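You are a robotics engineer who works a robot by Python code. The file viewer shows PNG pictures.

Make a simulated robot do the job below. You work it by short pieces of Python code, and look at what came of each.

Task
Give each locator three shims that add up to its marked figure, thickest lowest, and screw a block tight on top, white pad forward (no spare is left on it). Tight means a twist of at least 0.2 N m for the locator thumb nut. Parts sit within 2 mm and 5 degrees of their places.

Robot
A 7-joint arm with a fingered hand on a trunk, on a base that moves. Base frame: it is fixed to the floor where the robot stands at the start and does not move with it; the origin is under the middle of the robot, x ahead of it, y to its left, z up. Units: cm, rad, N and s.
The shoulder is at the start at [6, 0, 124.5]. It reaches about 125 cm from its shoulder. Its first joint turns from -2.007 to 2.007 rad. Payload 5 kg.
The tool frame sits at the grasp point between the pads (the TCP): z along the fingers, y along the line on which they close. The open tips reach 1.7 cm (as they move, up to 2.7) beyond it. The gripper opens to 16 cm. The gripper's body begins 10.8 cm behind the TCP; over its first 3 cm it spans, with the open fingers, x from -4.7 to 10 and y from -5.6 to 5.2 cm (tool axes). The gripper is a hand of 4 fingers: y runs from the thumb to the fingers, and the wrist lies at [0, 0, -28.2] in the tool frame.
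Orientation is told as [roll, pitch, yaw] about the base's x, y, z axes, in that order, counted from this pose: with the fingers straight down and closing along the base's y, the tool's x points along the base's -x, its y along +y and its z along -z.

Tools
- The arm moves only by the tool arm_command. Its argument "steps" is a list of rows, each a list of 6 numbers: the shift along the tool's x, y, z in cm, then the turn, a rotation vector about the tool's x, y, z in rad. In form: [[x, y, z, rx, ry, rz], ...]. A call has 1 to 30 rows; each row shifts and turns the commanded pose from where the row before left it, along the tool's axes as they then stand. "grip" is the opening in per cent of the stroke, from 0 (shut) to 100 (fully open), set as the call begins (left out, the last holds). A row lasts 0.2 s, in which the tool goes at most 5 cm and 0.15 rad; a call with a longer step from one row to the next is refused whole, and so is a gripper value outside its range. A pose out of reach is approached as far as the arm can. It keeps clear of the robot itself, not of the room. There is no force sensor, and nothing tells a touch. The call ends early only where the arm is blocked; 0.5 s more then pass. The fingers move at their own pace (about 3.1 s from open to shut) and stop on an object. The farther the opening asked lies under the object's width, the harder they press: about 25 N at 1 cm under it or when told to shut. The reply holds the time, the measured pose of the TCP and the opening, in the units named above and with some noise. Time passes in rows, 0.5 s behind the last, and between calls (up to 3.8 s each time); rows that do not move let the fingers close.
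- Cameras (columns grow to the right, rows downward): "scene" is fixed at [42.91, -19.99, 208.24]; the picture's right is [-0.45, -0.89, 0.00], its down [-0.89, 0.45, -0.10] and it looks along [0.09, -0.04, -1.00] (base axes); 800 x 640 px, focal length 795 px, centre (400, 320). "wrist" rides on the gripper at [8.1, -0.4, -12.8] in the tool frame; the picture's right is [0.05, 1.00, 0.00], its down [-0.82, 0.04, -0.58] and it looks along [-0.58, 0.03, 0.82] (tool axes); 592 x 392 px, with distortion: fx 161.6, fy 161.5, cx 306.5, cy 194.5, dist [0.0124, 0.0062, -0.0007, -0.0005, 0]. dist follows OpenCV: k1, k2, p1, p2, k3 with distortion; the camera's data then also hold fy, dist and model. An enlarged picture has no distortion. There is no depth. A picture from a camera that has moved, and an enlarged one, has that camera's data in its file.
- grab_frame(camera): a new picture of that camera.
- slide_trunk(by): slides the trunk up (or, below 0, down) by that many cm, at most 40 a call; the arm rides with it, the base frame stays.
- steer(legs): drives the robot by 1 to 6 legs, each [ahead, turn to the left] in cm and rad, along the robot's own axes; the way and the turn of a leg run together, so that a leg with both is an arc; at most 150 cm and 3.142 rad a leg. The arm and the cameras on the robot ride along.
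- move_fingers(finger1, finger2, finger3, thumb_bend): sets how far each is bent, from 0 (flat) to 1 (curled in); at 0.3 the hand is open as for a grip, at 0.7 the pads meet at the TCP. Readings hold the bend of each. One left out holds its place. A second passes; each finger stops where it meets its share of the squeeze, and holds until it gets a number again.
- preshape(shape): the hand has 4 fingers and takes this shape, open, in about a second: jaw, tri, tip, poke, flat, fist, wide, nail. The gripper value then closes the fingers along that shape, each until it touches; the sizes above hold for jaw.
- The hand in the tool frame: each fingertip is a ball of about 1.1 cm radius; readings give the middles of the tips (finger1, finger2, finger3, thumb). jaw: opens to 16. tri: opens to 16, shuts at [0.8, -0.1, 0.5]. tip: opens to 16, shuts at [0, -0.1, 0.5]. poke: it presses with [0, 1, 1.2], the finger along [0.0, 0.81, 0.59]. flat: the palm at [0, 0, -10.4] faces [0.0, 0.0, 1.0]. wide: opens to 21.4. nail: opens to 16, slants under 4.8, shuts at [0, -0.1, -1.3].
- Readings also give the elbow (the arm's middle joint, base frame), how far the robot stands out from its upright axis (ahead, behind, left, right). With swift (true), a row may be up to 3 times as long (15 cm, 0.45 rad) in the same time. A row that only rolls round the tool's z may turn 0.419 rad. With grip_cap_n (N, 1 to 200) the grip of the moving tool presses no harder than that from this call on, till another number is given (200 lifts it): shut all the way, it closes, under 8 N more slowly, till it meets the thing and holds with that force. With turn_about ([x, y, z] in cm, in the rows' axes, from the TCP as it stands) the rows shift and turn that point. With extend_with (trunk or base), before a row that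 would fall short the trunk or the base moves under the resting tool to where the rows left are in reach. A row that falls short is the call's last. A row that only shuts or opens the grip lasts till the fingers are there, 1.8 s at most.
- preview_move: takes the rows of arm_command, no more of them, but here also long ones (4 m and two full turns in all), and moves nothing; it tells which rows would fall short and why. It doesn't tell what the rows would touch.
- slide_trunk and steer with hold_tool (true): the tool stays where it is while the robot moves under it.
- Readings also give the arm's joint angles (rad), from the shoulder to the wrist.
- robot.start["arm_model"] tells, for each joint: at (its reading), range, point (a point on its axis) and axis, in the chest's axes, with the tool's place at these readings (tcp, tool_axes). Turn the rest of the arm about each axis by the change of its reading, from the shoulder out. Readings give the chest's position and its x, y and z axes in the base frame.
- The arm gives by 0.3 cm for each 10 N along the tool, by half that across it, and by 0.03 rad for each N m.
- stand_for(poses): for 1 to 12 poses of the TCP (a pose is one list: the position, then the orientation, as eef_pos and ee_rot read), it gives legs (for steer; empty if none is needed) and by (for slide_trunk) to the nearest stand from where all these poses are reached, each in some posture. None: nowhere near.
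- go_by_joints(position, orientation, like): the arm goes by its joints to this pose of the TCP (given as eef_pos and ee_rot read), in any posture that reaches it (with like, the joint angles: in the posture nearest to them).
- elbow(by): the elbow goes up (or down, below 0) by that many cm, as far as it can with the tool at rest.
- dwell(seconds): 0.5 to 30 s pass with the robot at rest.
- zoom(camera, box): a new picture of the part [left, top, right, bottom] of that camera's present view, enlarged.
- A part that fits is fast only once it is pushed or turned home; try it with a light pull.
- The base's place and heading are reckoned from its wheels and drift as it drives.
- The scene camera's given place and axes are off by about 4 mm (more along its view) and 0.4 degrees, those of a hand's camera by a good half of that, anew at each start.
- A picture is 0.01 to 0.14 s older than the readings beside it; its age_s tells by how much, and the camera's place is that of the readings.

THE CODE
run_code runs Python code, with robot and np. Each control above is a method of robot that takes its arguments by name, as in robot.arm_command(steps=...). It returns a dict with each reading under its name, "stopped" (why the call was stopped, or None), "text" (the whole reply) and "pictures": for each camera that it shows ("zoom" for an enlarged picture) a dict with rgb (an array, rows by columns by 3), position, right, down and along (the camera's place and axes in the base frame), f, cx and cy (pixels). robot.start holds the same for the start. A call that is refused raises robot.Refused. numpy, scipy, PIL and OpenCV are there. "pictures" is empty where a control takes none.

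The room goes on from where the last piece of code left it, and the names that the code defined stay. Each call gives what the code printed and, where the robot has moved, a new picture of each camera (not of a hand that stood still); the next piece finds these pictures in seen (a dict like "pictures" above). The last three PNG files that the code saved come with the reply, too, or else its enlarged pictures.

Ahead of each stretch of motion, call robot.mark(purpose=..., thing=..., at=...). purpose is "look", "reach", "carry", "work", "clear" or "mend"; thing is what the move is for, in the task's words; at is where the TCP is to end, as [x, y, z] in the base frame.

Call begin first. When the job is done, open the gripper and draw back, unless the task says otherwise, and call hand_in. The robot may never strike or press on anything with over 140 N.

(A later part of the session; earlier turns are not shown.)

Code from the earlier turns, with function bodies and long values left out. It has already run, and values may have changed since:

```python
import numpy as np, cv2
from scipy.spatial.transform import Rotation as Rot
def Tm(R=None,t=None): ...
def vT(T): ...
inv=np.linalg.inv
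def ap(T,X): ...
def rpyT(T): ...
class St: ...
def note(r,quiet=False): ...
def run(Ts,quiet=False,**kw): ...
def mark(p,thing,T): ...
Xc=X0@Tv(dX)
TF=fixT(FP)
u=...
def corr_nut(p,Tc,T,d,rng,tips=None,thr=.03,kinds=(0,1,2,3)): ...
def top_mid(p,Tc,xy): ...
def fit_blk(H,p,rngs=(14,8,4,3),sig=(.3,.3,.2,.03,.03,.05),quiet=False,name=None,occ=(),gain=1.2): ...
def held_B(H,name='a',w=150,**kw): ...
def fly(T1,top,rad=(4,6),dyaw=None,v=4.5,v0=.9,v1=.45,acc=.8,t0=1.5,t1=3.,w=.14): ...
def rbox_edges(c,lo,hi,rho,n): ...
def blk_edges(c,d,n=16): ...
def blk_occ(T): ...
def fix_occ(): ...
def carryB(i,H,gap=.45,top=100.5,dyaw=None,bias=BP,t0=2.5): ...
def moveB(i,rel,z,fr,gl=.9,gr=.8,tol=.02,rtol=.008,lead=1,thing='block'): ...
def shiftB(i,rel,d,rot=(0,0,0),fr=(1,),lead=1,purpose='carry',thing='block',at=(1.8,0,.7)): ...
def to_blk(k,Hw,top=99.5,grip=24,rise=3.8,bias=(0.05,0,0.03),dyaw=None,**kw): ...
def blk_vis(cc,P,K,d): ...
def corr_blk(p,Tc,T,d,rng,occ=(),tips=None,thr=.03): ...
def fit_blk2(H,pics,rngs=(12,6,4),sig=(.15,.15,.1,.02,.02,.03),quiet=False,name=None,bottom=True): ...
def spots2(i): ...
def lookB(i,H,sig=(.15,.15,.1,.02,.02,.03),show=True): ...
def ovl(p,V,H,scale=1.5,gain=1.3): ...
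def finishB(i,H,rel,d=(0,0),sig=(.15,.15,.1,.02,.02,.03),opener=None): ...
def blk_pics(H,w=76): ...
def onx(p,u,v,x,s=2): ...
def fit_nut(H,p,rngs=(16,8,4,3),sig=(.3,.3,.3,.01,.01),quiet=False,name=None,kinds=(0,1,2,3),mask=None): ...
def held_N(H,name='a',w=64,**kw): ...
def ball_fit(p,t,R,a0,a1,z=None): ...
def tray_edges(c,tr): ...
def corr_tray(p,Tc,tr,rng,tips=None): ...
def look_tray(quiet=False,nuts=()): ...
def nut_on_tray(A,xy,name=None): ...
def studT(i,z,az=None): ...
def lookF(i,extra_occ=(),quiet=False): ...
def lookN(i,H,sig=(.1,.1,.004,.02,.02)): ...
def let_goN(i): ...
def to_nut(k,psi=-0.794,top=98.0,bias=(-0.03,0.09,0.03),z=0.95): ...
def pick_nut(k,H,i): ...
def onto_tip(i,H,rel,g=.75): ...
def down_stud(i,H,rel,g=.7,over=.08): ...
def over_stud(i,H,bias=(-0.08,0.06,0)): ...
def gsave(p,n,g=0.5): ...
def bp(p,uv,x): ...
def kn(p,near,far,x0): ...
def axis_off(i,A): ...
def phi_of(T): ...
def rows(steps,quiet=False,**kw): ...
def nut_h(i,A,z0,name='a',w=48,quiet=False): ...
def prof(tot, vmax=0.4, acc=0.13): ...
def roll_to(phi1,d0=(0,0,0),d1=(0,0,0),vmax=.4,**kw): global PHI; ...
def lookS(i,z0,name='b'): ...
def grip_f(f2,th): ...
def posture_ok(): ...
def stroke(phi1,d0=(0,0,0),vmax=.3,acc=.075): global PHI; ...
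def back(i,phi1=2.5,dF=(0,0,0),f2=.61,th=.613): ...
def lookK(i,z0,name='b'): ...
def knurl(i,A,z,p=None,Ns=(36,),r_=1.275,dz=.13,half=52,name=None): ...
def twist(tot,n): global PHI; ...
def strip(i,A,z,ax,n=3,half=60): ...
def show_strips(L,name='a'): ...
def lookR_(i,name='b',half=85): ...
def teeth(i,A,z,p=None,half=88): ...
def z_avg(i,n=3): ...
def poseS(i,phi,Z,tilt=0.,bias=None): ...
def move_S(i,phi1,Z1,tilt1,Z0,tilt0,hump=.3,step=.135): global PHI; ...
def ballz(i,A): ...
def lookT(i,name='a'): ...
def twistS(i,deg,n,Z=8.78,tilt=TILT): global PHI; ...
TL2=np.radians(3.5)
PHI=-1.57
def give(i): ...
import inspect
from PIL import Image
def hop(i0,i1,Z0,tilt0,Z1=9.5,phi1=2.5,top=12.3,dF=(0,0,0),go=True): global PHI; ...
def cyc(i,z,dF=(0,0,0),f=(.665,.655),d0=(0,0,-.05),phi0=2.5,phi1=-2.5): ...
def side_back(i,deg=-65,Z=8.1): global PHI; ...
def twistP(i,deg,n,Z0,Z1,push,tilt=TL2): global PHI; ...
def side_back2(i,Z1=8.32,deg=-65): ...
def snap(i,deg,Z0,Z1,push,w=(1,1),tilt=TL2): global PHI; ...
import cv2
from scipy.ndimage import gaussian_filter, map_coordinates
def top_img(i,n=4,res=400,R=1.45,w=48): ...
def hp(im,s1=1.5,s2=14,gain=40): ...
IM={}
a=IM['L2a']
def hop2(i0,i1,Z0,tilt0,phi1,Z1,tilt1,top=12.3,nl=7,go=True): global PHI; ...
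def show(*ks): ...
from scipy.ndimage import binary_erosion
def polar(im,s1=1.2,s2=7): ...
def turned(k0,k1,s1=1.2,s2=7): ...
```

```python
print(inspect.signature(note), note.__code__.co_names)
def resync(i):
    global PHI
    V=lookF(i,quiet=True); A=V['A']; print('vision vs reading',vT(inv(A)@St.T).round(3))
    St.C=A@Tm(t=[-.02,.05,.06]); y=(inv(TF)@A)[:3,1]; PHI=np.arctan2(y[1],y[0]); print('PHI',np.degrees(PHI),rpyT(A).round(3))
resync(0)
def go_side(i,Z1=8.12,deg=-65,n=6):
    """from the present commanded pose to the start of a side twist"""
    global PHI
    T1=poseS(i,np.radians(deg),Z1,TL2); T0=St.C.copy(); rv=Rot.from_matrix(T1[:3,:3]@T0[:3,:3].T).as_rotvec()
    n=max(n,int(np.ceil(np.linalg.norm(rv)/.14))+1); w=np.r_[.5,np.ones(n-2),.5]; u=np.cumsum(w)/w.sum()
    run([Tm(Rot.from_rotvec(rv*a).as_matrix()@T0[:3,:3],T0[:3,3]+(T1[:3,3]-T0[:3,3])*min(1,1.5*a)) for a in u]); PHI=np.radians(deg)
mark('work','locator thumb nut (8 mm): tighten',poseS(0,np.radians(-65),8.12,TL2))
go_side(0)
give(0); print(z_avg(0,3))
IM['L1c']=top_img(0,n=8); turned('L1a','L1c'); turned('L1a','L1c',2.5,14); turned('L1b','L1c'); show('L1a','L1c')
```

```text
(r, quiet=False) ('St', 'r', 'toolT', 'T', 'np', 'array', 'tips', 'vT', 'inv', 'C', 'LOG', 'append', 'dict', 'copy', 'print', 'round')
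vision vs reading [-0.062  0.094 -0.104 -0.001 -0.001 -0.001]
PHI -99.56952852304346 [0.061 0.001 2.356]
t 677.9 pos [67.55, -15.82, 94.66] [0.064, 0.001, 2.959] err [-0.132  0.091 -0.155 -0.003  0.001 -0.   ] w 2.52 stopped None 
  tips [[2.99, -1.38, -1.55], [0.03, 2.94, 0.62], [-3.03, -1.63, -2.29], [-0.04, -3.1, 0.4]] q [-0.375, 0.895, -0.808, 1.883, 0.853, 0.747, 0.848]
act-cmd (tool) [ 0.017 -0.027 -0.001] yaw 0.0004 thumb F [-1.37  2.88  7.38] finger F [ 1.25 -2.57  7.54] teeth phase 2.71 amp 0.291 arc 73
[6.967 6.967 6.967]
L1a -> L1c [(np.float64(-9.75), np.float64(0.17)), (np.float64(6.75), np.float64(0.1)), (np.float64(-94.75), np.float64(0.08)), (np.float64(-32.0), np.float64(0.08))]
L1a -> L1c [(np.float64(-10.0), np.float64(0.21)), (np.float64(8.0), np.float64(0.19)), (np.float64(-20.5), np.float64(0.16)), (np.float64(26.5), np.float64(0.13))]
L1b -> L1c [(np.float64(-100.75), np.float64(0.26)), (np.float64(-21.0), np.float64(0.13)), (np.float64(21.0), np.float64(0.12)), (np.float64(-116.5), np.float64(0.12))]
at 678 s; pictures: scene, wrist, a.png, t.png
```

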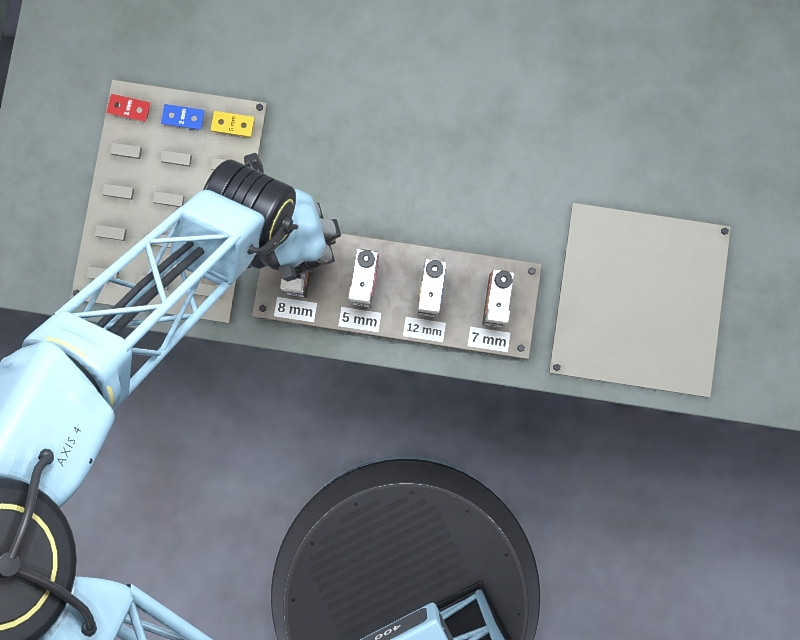

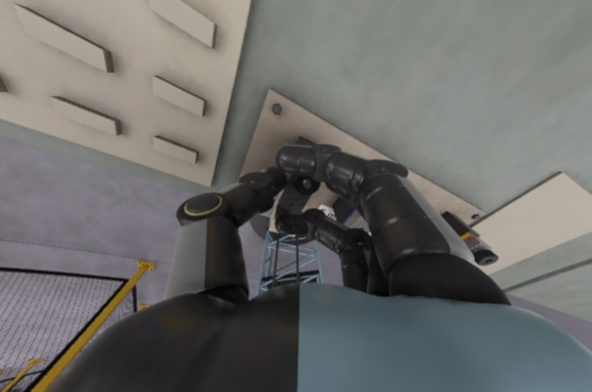

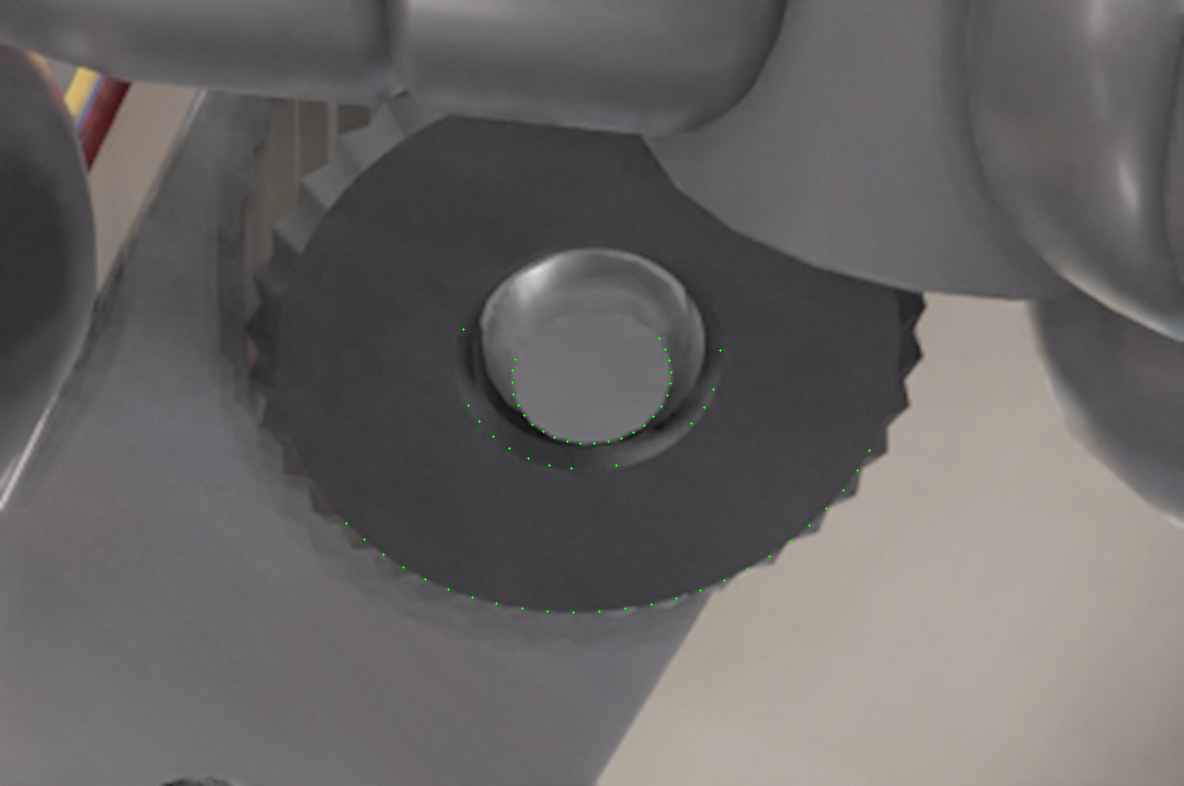

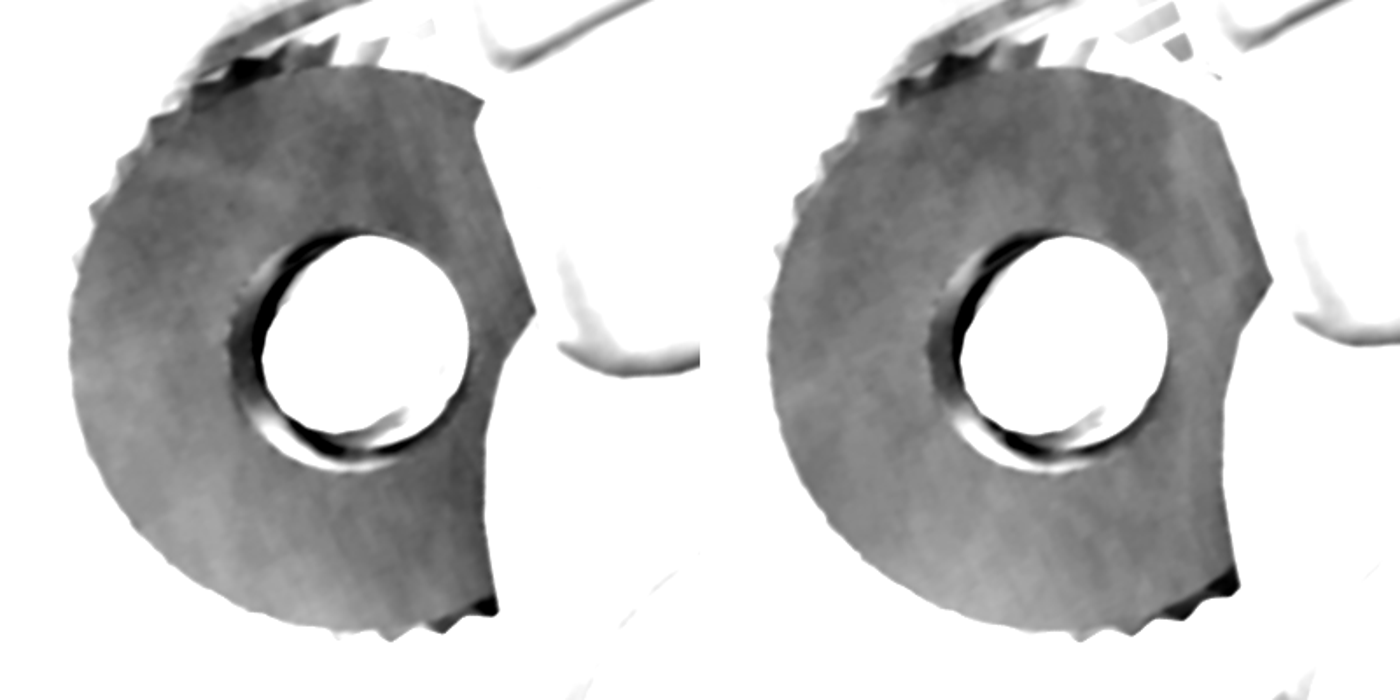

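```python
def snapR(deg=45):
    global PHI
    a=np.radians(deg)/2; r=rows([[0,0,0,0,0,a],[0,0,0,0,0,a]]); PHI-=2*a; return r
def torque(i):
    V=lookF(i,quiet=True); A=V['A']; e=vT(inv(St.C)@A); F=e[:2]/.015
    c=ap(inv(A)@studT(i,0),[0,0,7.8])[:2]; tp=np.array(St.tips)[3,:2]; n=(tp-c)/np.linalg.norm(tp-c); t=np.array([n[1],-n[0]])
    q=ap(inv(studT(i,0))@A,np.array(St.tips)[[1,3]]+[-.06,-.05,.15])
    print('give',e[:3].round(2),'yaw %.4f'%e[5],'net normal %.0f N, along the rim %.0f N'%(F@n,F@t),'thumb',q[1].round(2),'finger',q[0].round(2))
grip_f(.72,.71); e,q=give(0)
if posture_ok() and q[1][2]<8.02:
    r=snapR(45); torque(0); give(0)
```

```text
t 679.2 pos [67.73, -15.18, 94.89] [0.06, 0.001, 2.958] err [-0.071 -0.556 -0.425  0.001  0.001  0.001] w 2.15 stopped None 
  tips [[2.99, -1.38, -1.55], [-0.02, 2.55, 0.89], [-3.03, -1.63, -2.29], [-0.05, -1.41, 0.4]] q [-0.382, 0.89, -0.812, 1.883, 0.853, 0.75, 0.857]
act-cmd (tool) [ 0.118 -0.594 -0.376] yaw -0.0005 thumb F [-0.82  1.92  7.83] finger F [ 0.89 -1.67  7.57] teeth phase 2.16 amp 0.182 arc 39
t 680.3 pos [68.01, -15.45, 95.01] [0.041, 0.044, 2.179] err [-0.058 -0.415 -0.532  0.002  0.001 -0.005] w 2.16 stopped None 
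  tips [[2.99, -1.38, -1.55], [-0.02, 2.55, 0.89], [-3.03, -1.63, -2.29], [-0.03, -1.39, 0.49]] q [-0.476, 0.984, -0.967, 1.88, 1.014, 0.857, 1.531]
give [-0.13 -0.53 -0.5 ] yaw -0.0031 net normal 36 N, along the rim 6 N thumb [0.51 1.99 7.9 ] finger [-0.81 -1.74  7.64]
act-cmd (tool) [-0.125 -0.532 -0.495] yaw -0.0028 thumb F [0.51 1.99 7.89] finger F [-0.81 -1.74  7.64] teeth phase 2.01 amp 0.085 arc 28
at 680 s; pictures: scene, wrist, a.png
```

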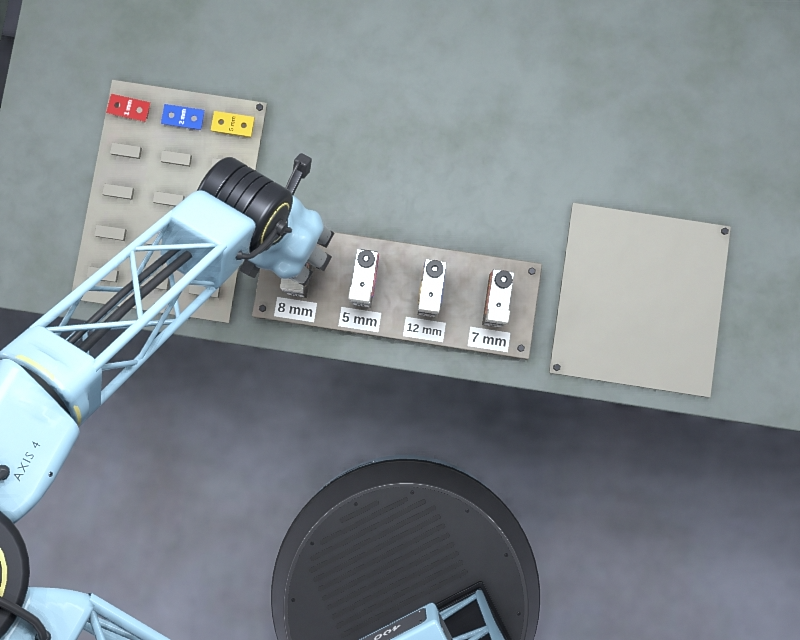

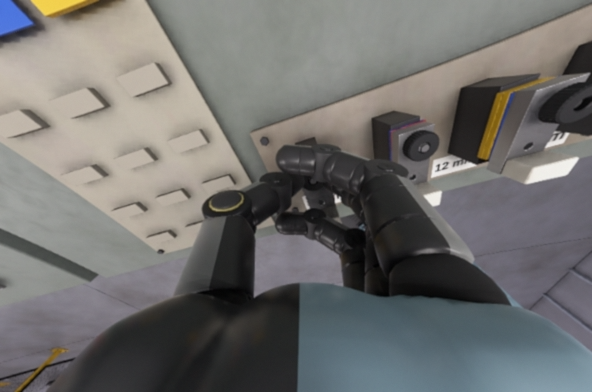

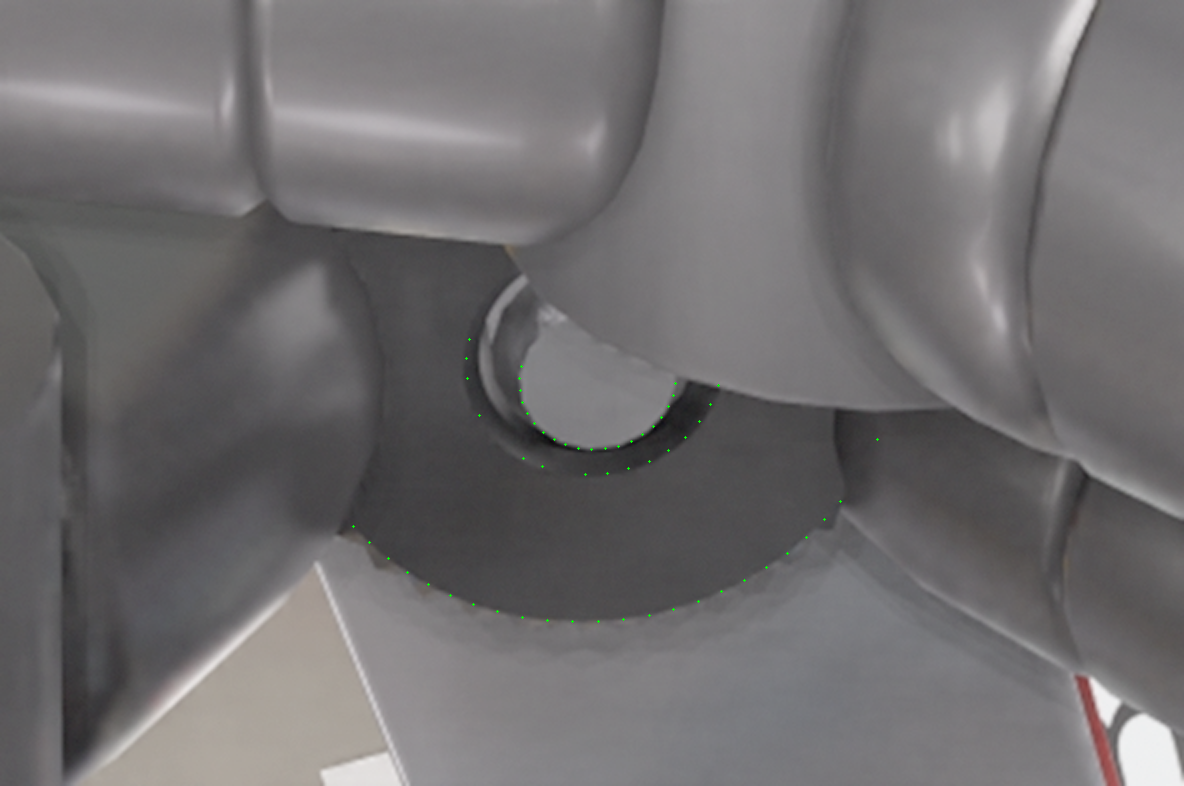

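```python
mark('clear','locator thumb nut (8 mm)',poseS(0,np.radians(-65),8.12,TL2))
grip_f(.61,.613); assert posture_ok()
give(0)
go_side(0)
give(0); print(z_avg(0,3))
IM['L1d']=top_img(0,n=8); turned('L1c','L1d'); turned('L1c','L1d',2.5,14); show('L1c','L1d')
```

```text
t 681.4 pos [67.61, -15.76, 94.62] [0.042, 0.046, 2.172] err [-0.046  0.073 -0.119  0.001  0.003  0.003] w 2.56 stopped None 
  tips [[2.99, -1.38, -1.55], [-0.02, 2.84, 0.6], [-3.03, -1.63, -2.29], [0.0, -3.21, 0.38]] q [-0.471, 0.988, -0.963, 1.887, 1.018, 0.85, 1.525]
act-cmd (tool) [-0.018  0.05  -0.081] yaw 0.0029 thumb F [1.08 3.08 7.54] finger F [-1.02 -2.6   7.57] teeth phase 3.42 amp 0.101 arc 92
t 683.3 pos [67.54, -15.91, 94.68] [0.06, 0.001, 2.962] err [-0.126  0.182 -0.17   0.001  0.001 -0.003] w 2.54 stopped None 
  tips [[2.99, -1.38, -1.55], [0.05, 2.78, 0.56], [-3.03, -1.63, -2.29], [0.05, -3.07, 0.41]] q [-0.372, 0.894, -0.808, 1.885, 0.86, 0.744, 0.84]
act-cmd (tool) [ 0.068  0.074 -0.049] yaw -0.0024 thumb F [-1.19  2.82  7.43] finger F [ 1.29 -2.48  7.63] teeth phase 3.79 amp 0.254 arc 72
[6.969 6.969 6.969]
L1c -> L1d [(np.float64(-1.5), np.float64(0.26)), (np.float64(-15.0), np.float64(0.07)), (np.float64(12.75), np.float64(0.06)), (np.float64(-89.5), np.float64(0.05))]
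L1c -> L1d [(np.float64(-1.0), np.float64(0.45)), (np.float64(28.25), np.float64(0.1)), (np.float64(-89.0), np.float64(0.08)), (np.float64(-28.0), np.float64(-0.0))]
at 683 s; pictures: scene, wrist, a.png, t.png
```

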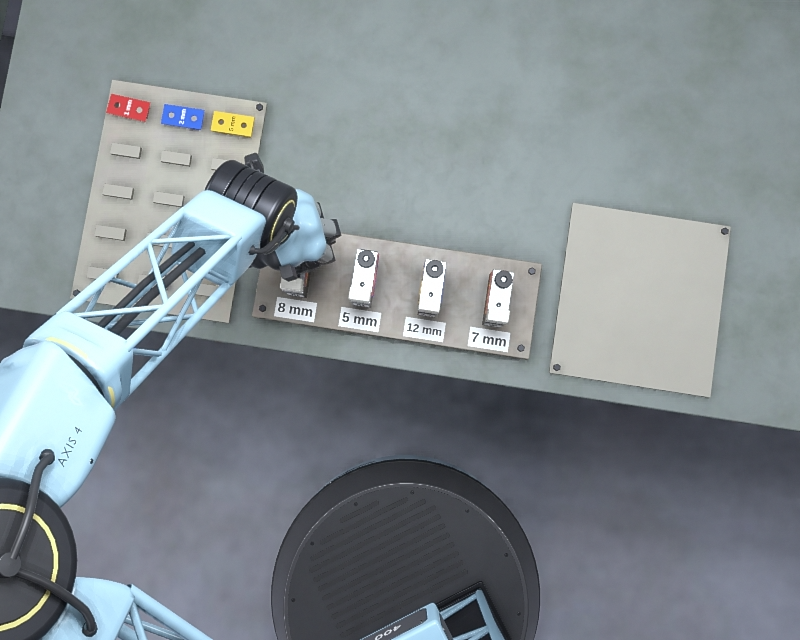

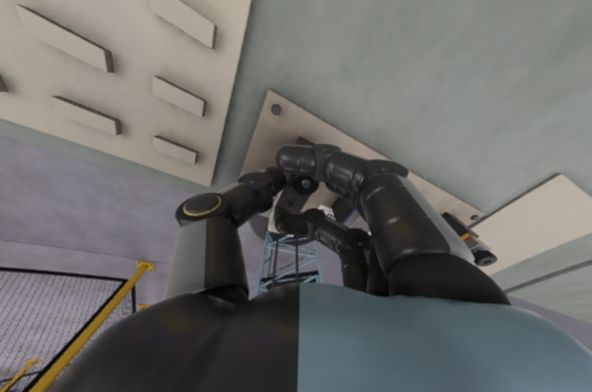

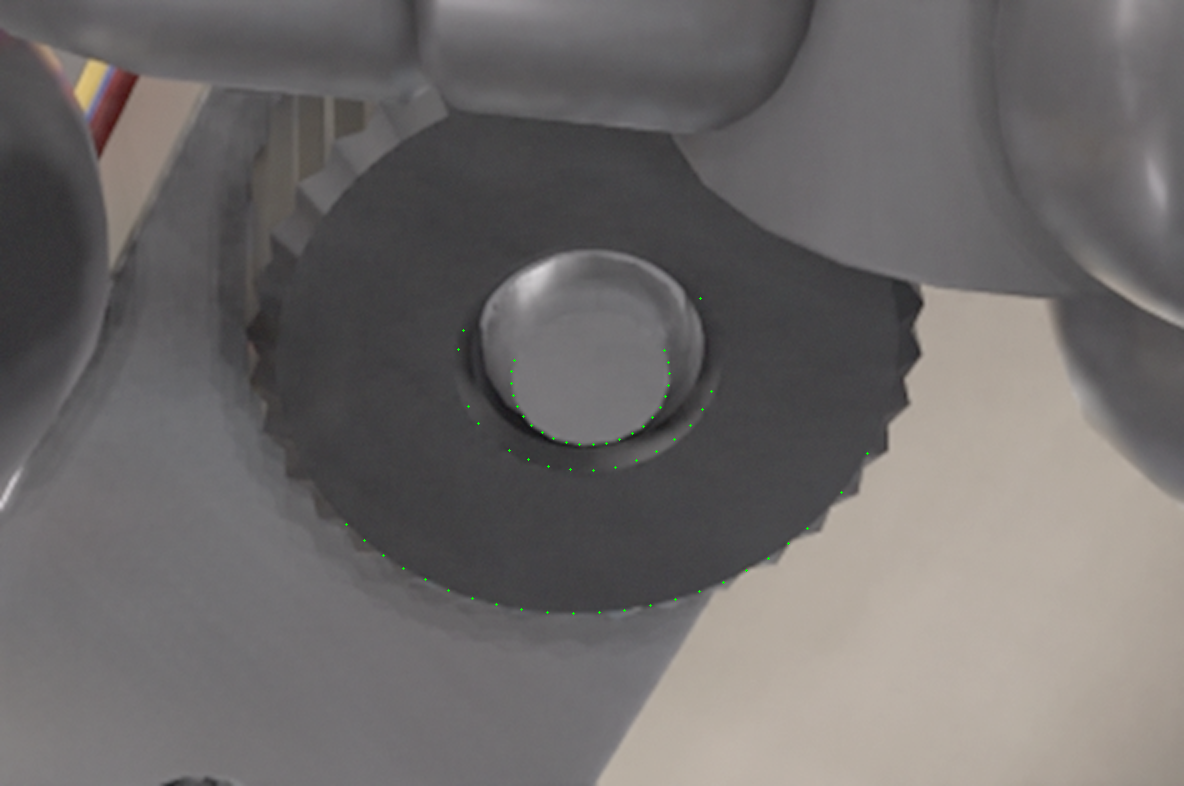

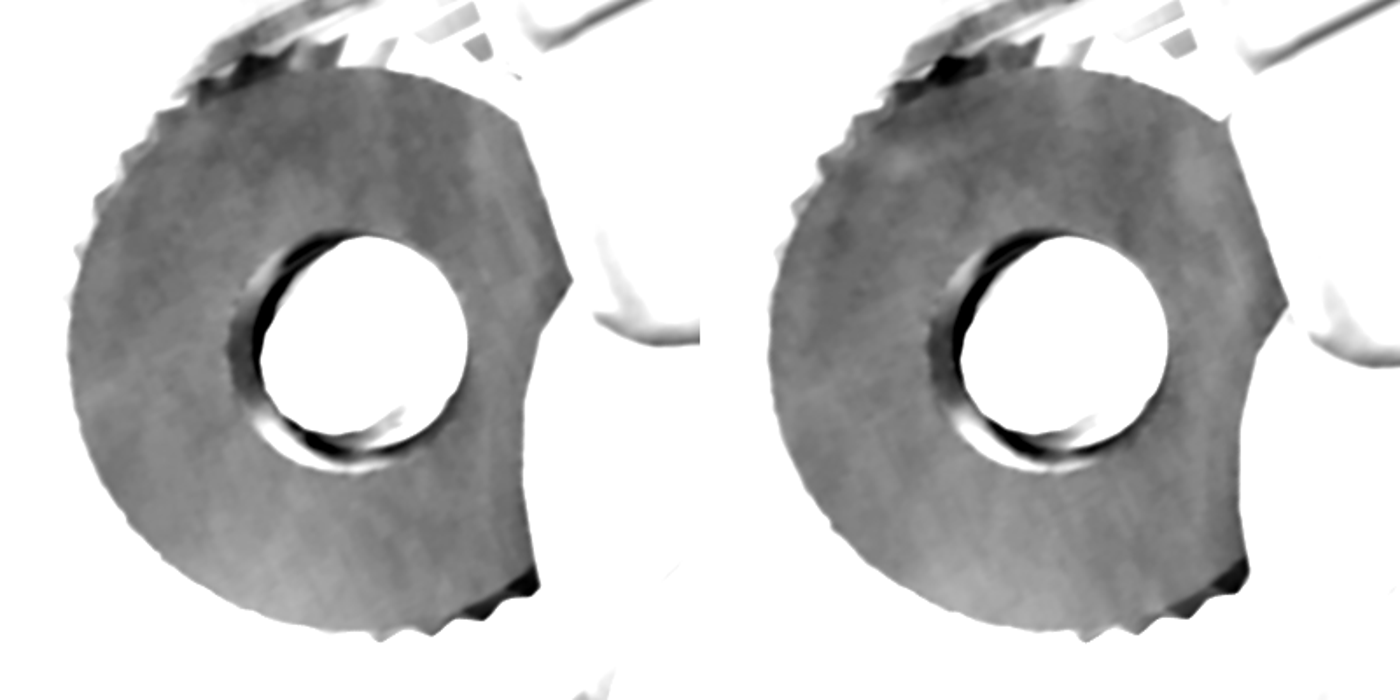

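```python
def twistE(i,Z=8.12,ease=.9,a=(.14,.148,.148,.148,.12,.1),y=(.1,.1,.05,-.3,-.7,-1.)):
    """firm clockwise twist; the thumb eases off while the hand still turns"""
    global PHI
    ph=PHI-np.cumsum(a); run([poseS(i,p_,Z,TL2)@Tm(t=[0,s*(ease if s<0 else 1),0]) for p_,s in zip(ph,y)]); PHI=ph[-1]
mark('work','locator thumb nut (8 mm): tighten',poseS(0,np.radians(-111),8.12,TL2))
grip_f(.72,.71); e,q=give(0)
if posture_ok() and q[1][2]<8.02:
    twistE(0); torque(0); give(0)
    grip_f(.6,.613); give(0); print(z_avg(0,2))
```

```text
t 684.7 pos [67.87, -15.3, 95.1] [0.063, 0.006, 2.961] err [ 0.088 -0.451 -0.629 -0.002  0.006 -0.002] w 2.12 stopped None 
  tips [[2.99, -1.38, -1.55], [0.06, 2.51, 0.81], [-3.03, -1.63, -2.29], [0.02, -1.3, 0.4]] q [-0.384, 0.892, -0.813, 1.883, 0.857, 0.747, 0.852]
act-cmd (tool) [ 0.218 -0.599 -0.463] yaw 0.0003 thumb F [-0.62  1.9   7.92] finger F [ 1.03 -1.55  7.74] teeth phase 2.58 amp 0.188 arc 42
t 686.4 pos [68.52, -15.36, 94.87] [0.058, 0.006, 2.164] err [ 0.095 -0.024 -0.428  0.003  0.007 -0.009] w 2.04 stopped None 
  tips [[2.99, -1.38, -1.55], [-0.02, 2.76, 0.93], [-3.03, -1.63, -2.29], [-0.02, -0.83, 0.17]] q [-0.459, 1.012, -0.967, 1.831, 0.988, 0.92, 1.573]
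give [ 0.13 -0.13 -0.36] yaw -0.0084 net normal 9 N, along the rim -8 N thumb [0.77 1.79 8.05] finger [-0.5  -1.61  7.49]
act-cmd (tool) [ 0.129 -0.131 -0.356] yaw -0.0084 thumb F [0.77 1.79 8.05] finger F [-0.5  -1.61  7.49] teeth None
t 687.8 pos [68.3, -15.35, 94.79] [0.061, 0.005, 2.162] err [-0.035  0.149 -0.337  0.     0.005 -0.007] w 2.41 stopped None 
  tips [[2.99, -1.38, -1.55], [0.05, 3.14, 0.7], [-3.03, -1.63, -2.29], [0.03, -3.0, 0.35]] q [-0.457, 1.014, -0.965, 1.834, 0.991, 0.916, 1.571]
act-cmd (tool) [ 0.098  0.096 -0.137] yaw -0.0059 thumb F [1.47 3.58 7.53] finger F [-0.69 -2.18  7.54] teeth phase 7.83 amp 0.096 arc 43
[6.934 6.933]
at 695 s; pictures: scene, wrist, a.png
```

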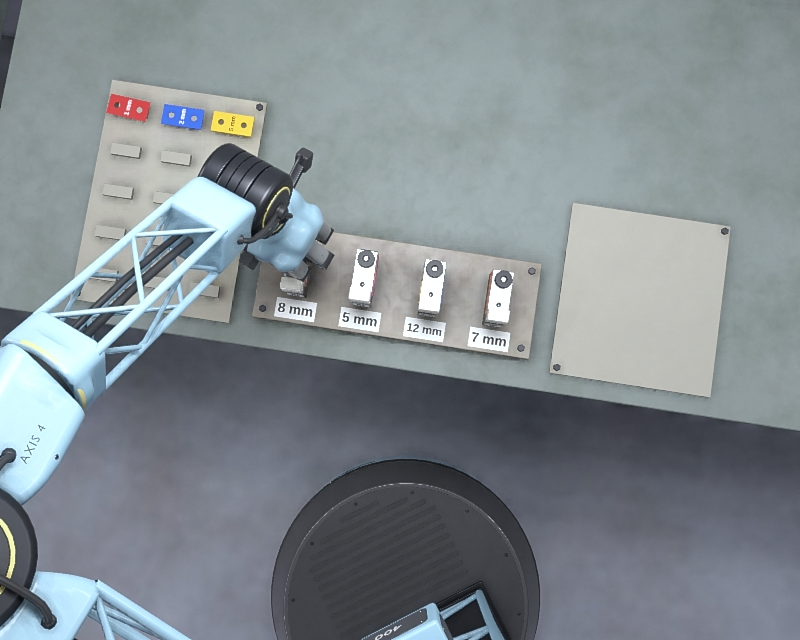

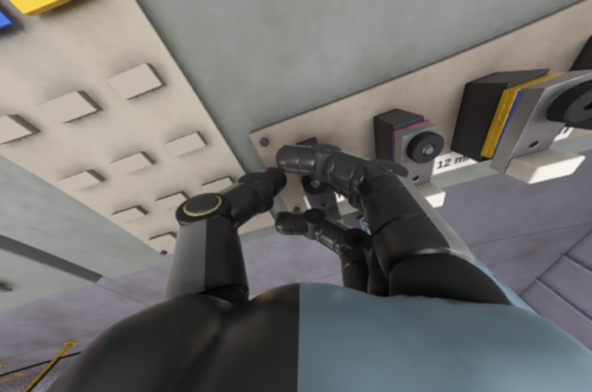

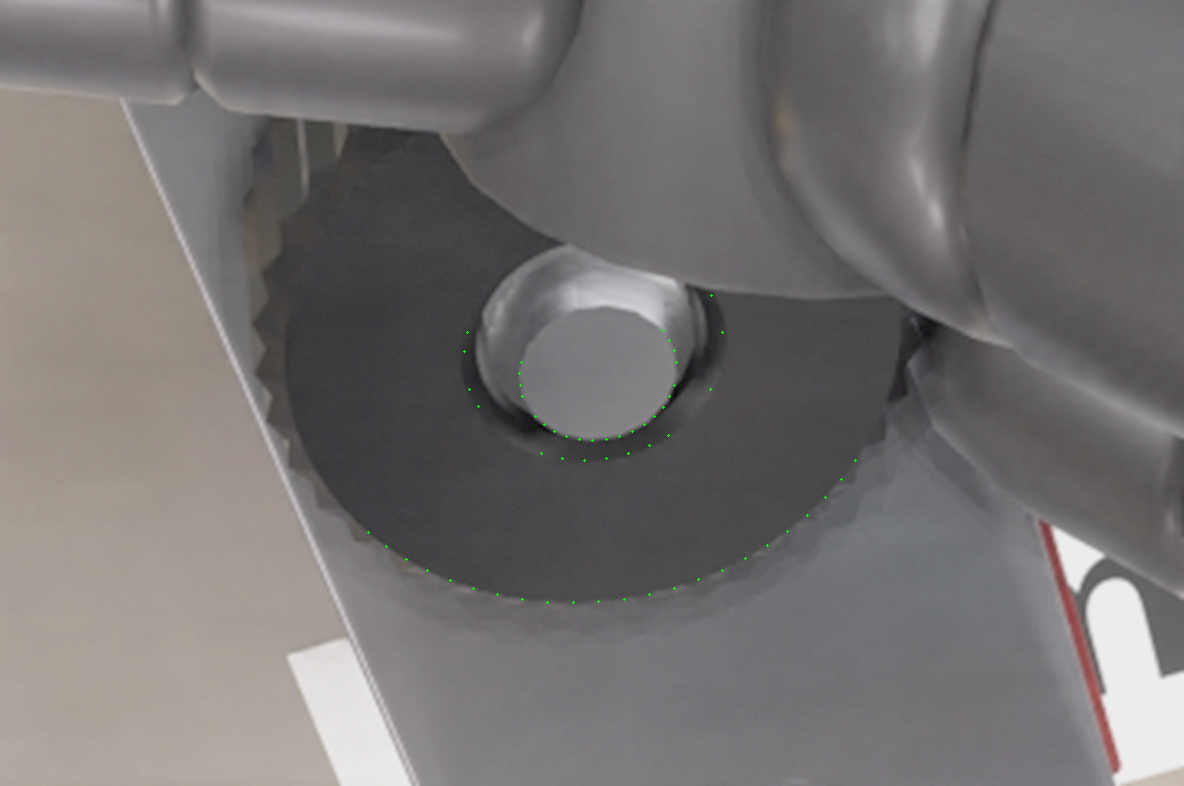

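```python
def go_side(i,Z1=8.12,deg=-65,n=6):
    """centre the open hand first, then roll to the start of a side twist"""
    global PHI
    p1=np.radians(deg); n=max(n,int(np.ceil(abs(p1-PHI)/.14))+1); w=np.r_[.5,np.ones(n-2),.5]; u=np.cumsum(w)/w.sum()
    Ts=[poseS(i,PHI+(p1-PHI)*a,Z1,TL2) for a in u]
    if np.linalg.norm(St.C[:3,3]-Ts[0][:3,3])>.4: Ts=[poseS(i,PHI,Z1,TL2)]+Ts
    run(Ts); PHI=p1
mark('clear','locator thumb nut (8 mm)',poseS(0,np.radians(-65),8.12,TL2))
go_side(0)
give(0); print(z_avg(0,3))
```

```text
t 696.5 pos [67.59, -15.91, 94.62] [0.06, 0.001, 2.962] err [-0.076  0.169 -0.11   0.001  0.001 -0.003] w 2.5 stopped None 
  tips [[2.99, -1.38, -1.55], [0.0, 3.19, 0.52], [-3.03, -1.63, -2.29], [0.0, -3.15, 0.49]] q [-0.374, 0.895, -0.812, 1.883, 0.859, 0.749, 0.84]
act-cmd (tool) [0.044 0.059 0.001] yaw -0.0023 thumb F [-1.3   2.86  7.29] finger F [ 1.39 -2.87  7.65] teeth phase 8.17 amp 0.262 arc 73
[6.97  6.97  6.969]
at 697 s; pictures: scene, wrist, a.png
```

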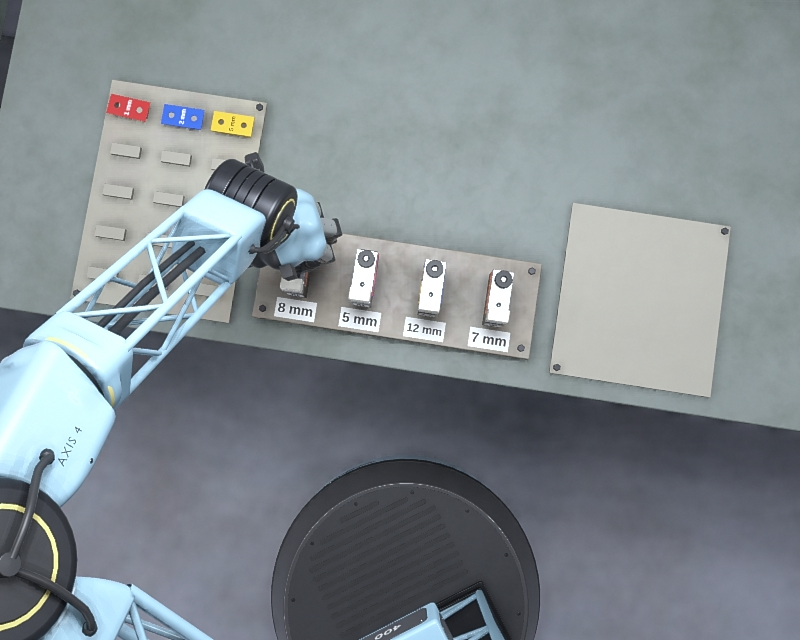

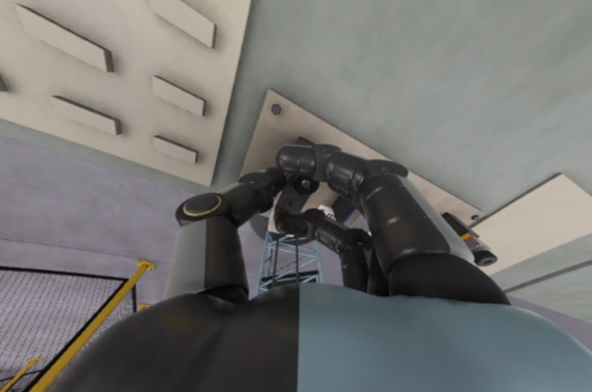

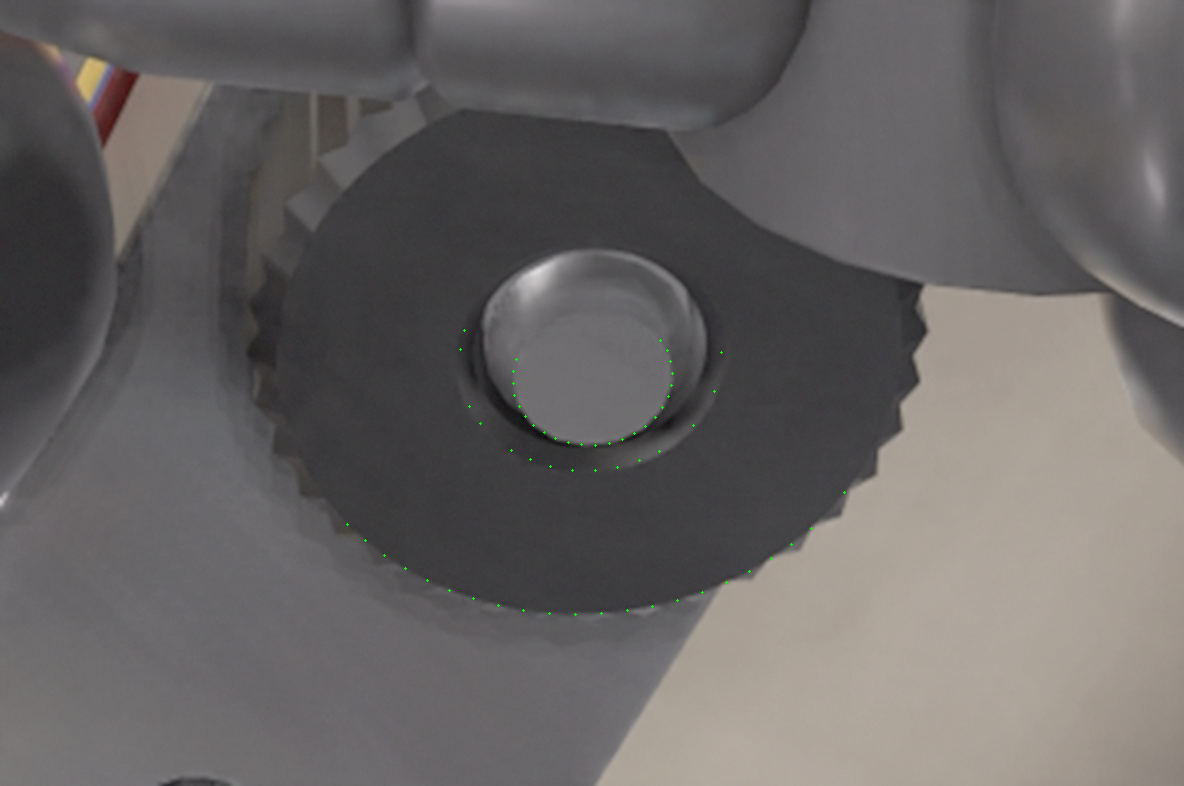

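```python
IM['L1e']=top_img(0,n=8)
def edge_r(im,cen,r0,a,dr=.06,sg=1):
    g=gaussian_filter(im.mean(2),.8); rr=np.linspace(r0-dr,r0+dr,61)[:,None]
    X=cen[0]+rr*np.cos(a);Y=cen[1]+rr*np.sin(a); P=map_coordinates(g,[199.5-Y/2.9*399,199.5+X/2.9*399],order=3)
    d=np.diff(P,axis=0)*sg; d=np.clip(d-.35*d.max(0),0,None); rm=(rr[1:]+rr[:-1])/2
    return (d*rm).sum(0)/d.sum(0),np.diff(P,axis=0).sum(0)*sg
V=lookF(0,quiet=True); cam=ap(inv(studT(0,0))@V['A'],Xc[:3,3]); a0=np.arctan2(-cam[1],-cam[0]); tn=np.hypot(cam[0],cam[1])/(cam[2]-8.2); print(np.degrees(a0),tn)
import matplotlib; matplotlib.use('Agg'); import matplotlib.pyplot as plt
fig,axs=plt.subplots(2,1,figsize=(11,8)); a=a0+np.radians(np.linspace(-80,80,161)); u=np.array([np.cos(a0),np.sin(a0)])
for k in ['L1a','L1c','L1d','L1e']:
    rs,cs=edge_r(IM[k],u*.12*tn,.3,a,sg=-1); rn,cn=edge_r(IM[k],(0,0),1.16,a,sg=1)
    axs[0].plot(np.degrees(a-a0),rs,label=k); axs[1].plot(np.degrees(a-a0),rn,label=k)
axs[0].legend(); axs[0].grid(); axs[1].grid(); plt.savefig('p.png'); plt.close()
show('L1d','L1e')
```

```text
-146.49665005222036 0.6355962958128017
Traceback (most recent call last):
  File "code354", line 8, in <module>
    import matplotlib; matplotlib.use('Agg'); import matplotlib.pyplot as plt
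    ^^^^^^^^^^^^^^^^^
ModuleNotFoundError: No module named 'matplotlib'
at 697 s; pictures: 4221_zoom.png, 4222_zoom.png, 4223_zoom.png
```

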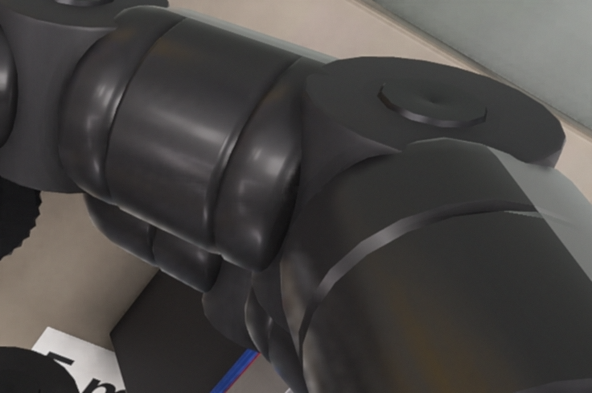

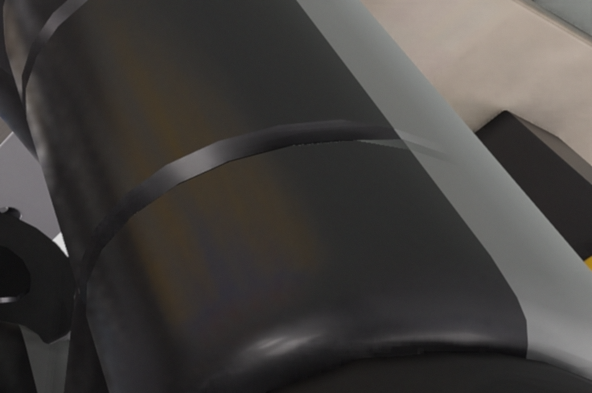

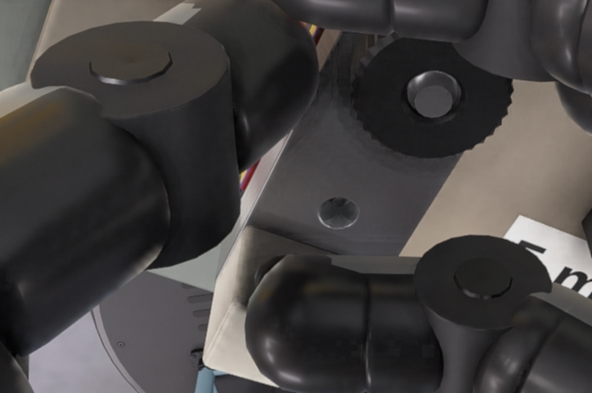

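```python
def plot(curves,name,ylim=None,W=1100,H=420):
    ims=[]
    for cs in curves:
        im=np.full((H,W,3),255,'uint8'); ys=np.concatenate([c[1] for c in cs]); lo,hi=np.nanpercentile(ys,[3,97]); m=(hi-lo)*.15; lo-=m; hi+=m
        x0,x1=cs[0][0].min(),cs[0][0].max()
        for c,col in zip(cs,[(200,0,0),(0,150,0),(0,0,220),(0,0,0),(200,120,0),(150,0,150)]):
            p=np.c_[(c[0]-x0)/(x1-x0)*(W-1),(hi-np.nan_to_num(c[1],nan=lo))/(hi-lo)*(H-1)].astype('int32'); cv2.polylines(im,[p],False,col,1,cv2.LINE_AA)
        cv2.putText(im,'%.4f'%hi,(2,14),0,.5,(0,0,0)); cv2.putText(im,'%.4f   x %.1f..%.1f'%(lo,x0,x1),(2,H-4),0,.5,(0,0,0)); ims.append(im)
    Image.fromarray(np.vstack(ims)).save(name)
a=a0+np.radians(np.linspace(-80,80,161)); u=np.array([np.cos(a0),np.sin(a0)]); C1=[];C2=[]
for k in ['L1a','L1c','L1d','L1e']:
    rs,cs=edge_r(IM[k],u*.12*tn,.3,a,sg=-1); rn,cn=edge_r(IM[k],(0,0),1.16,a,sg=1)
    C1.append((np.degrees(a-a0),rs)); C2.append((np.degrees(a-a0),rn))
plot([C1,C2],'p.png'); show('L1d','L1e')
```

```text
at 697 s; pictures: p.png, t.png
```

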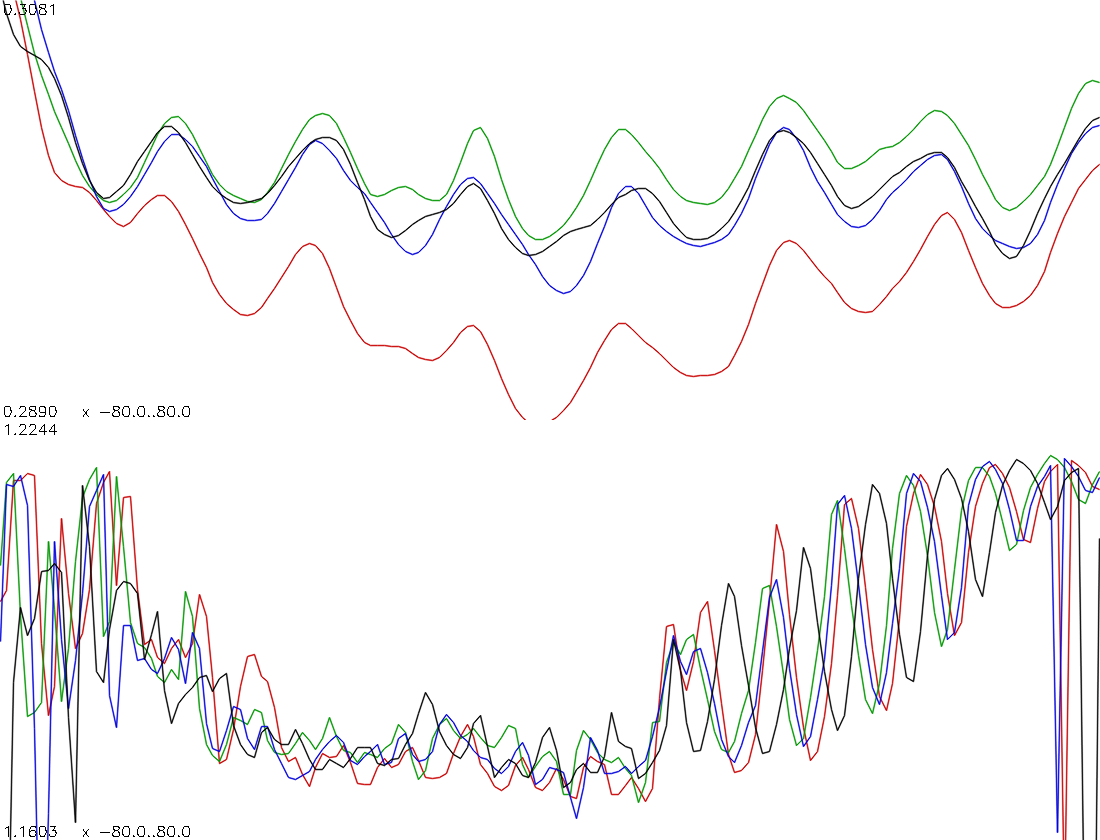

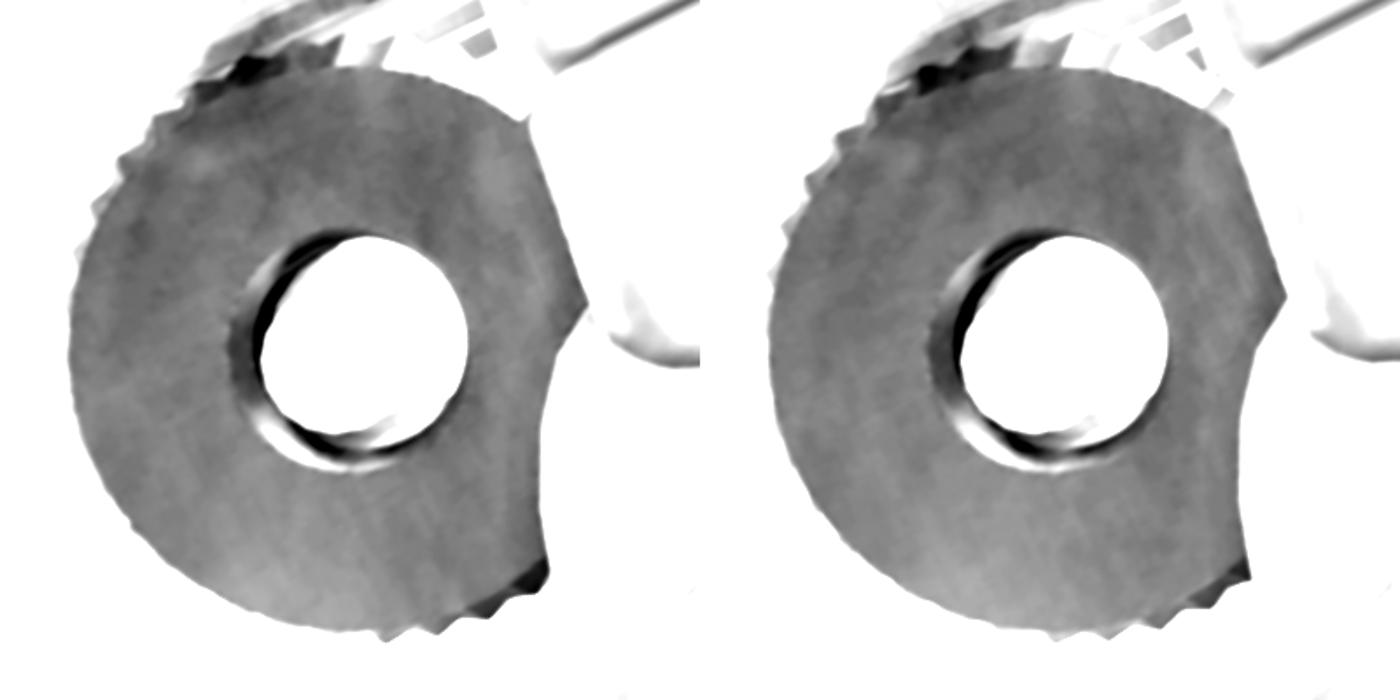

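```python
a=a0+np.pi+np.radians(np.linspace(-100,100,401)); C1=[];C2=[]
for k in ['L1a','L1c','L1d','L1e']:
    rs,cs=edge_r(IM[k],(0,0),.485,a,dr=.06,sg=-1)
    C1.append((np.degrees(a-a0-np.pi),rs)); C2.append((np.degrees(a-a0-np.pi),gaussian_filter(rs,2)-gaussian_filter(rs,20)))
plot([C1,C2],'p.png')
o=[]
for k in ['L1a','L1c','L1d','L1e']:
    g=IM[k].mean(2)[110:290,110:290]; o.append(np.clip((np.log(g+2)-np.log(12))/2.2,0,1))
Image.fromarray((np.vstack([np.hstack(o[:2]),np.hstack(o[2:])])*255).astype('uint8')).resize((1200,1200),Image.BICUBIC).save('t.png')
```

```text
at 697 s; pictures: p.png, t.png
```

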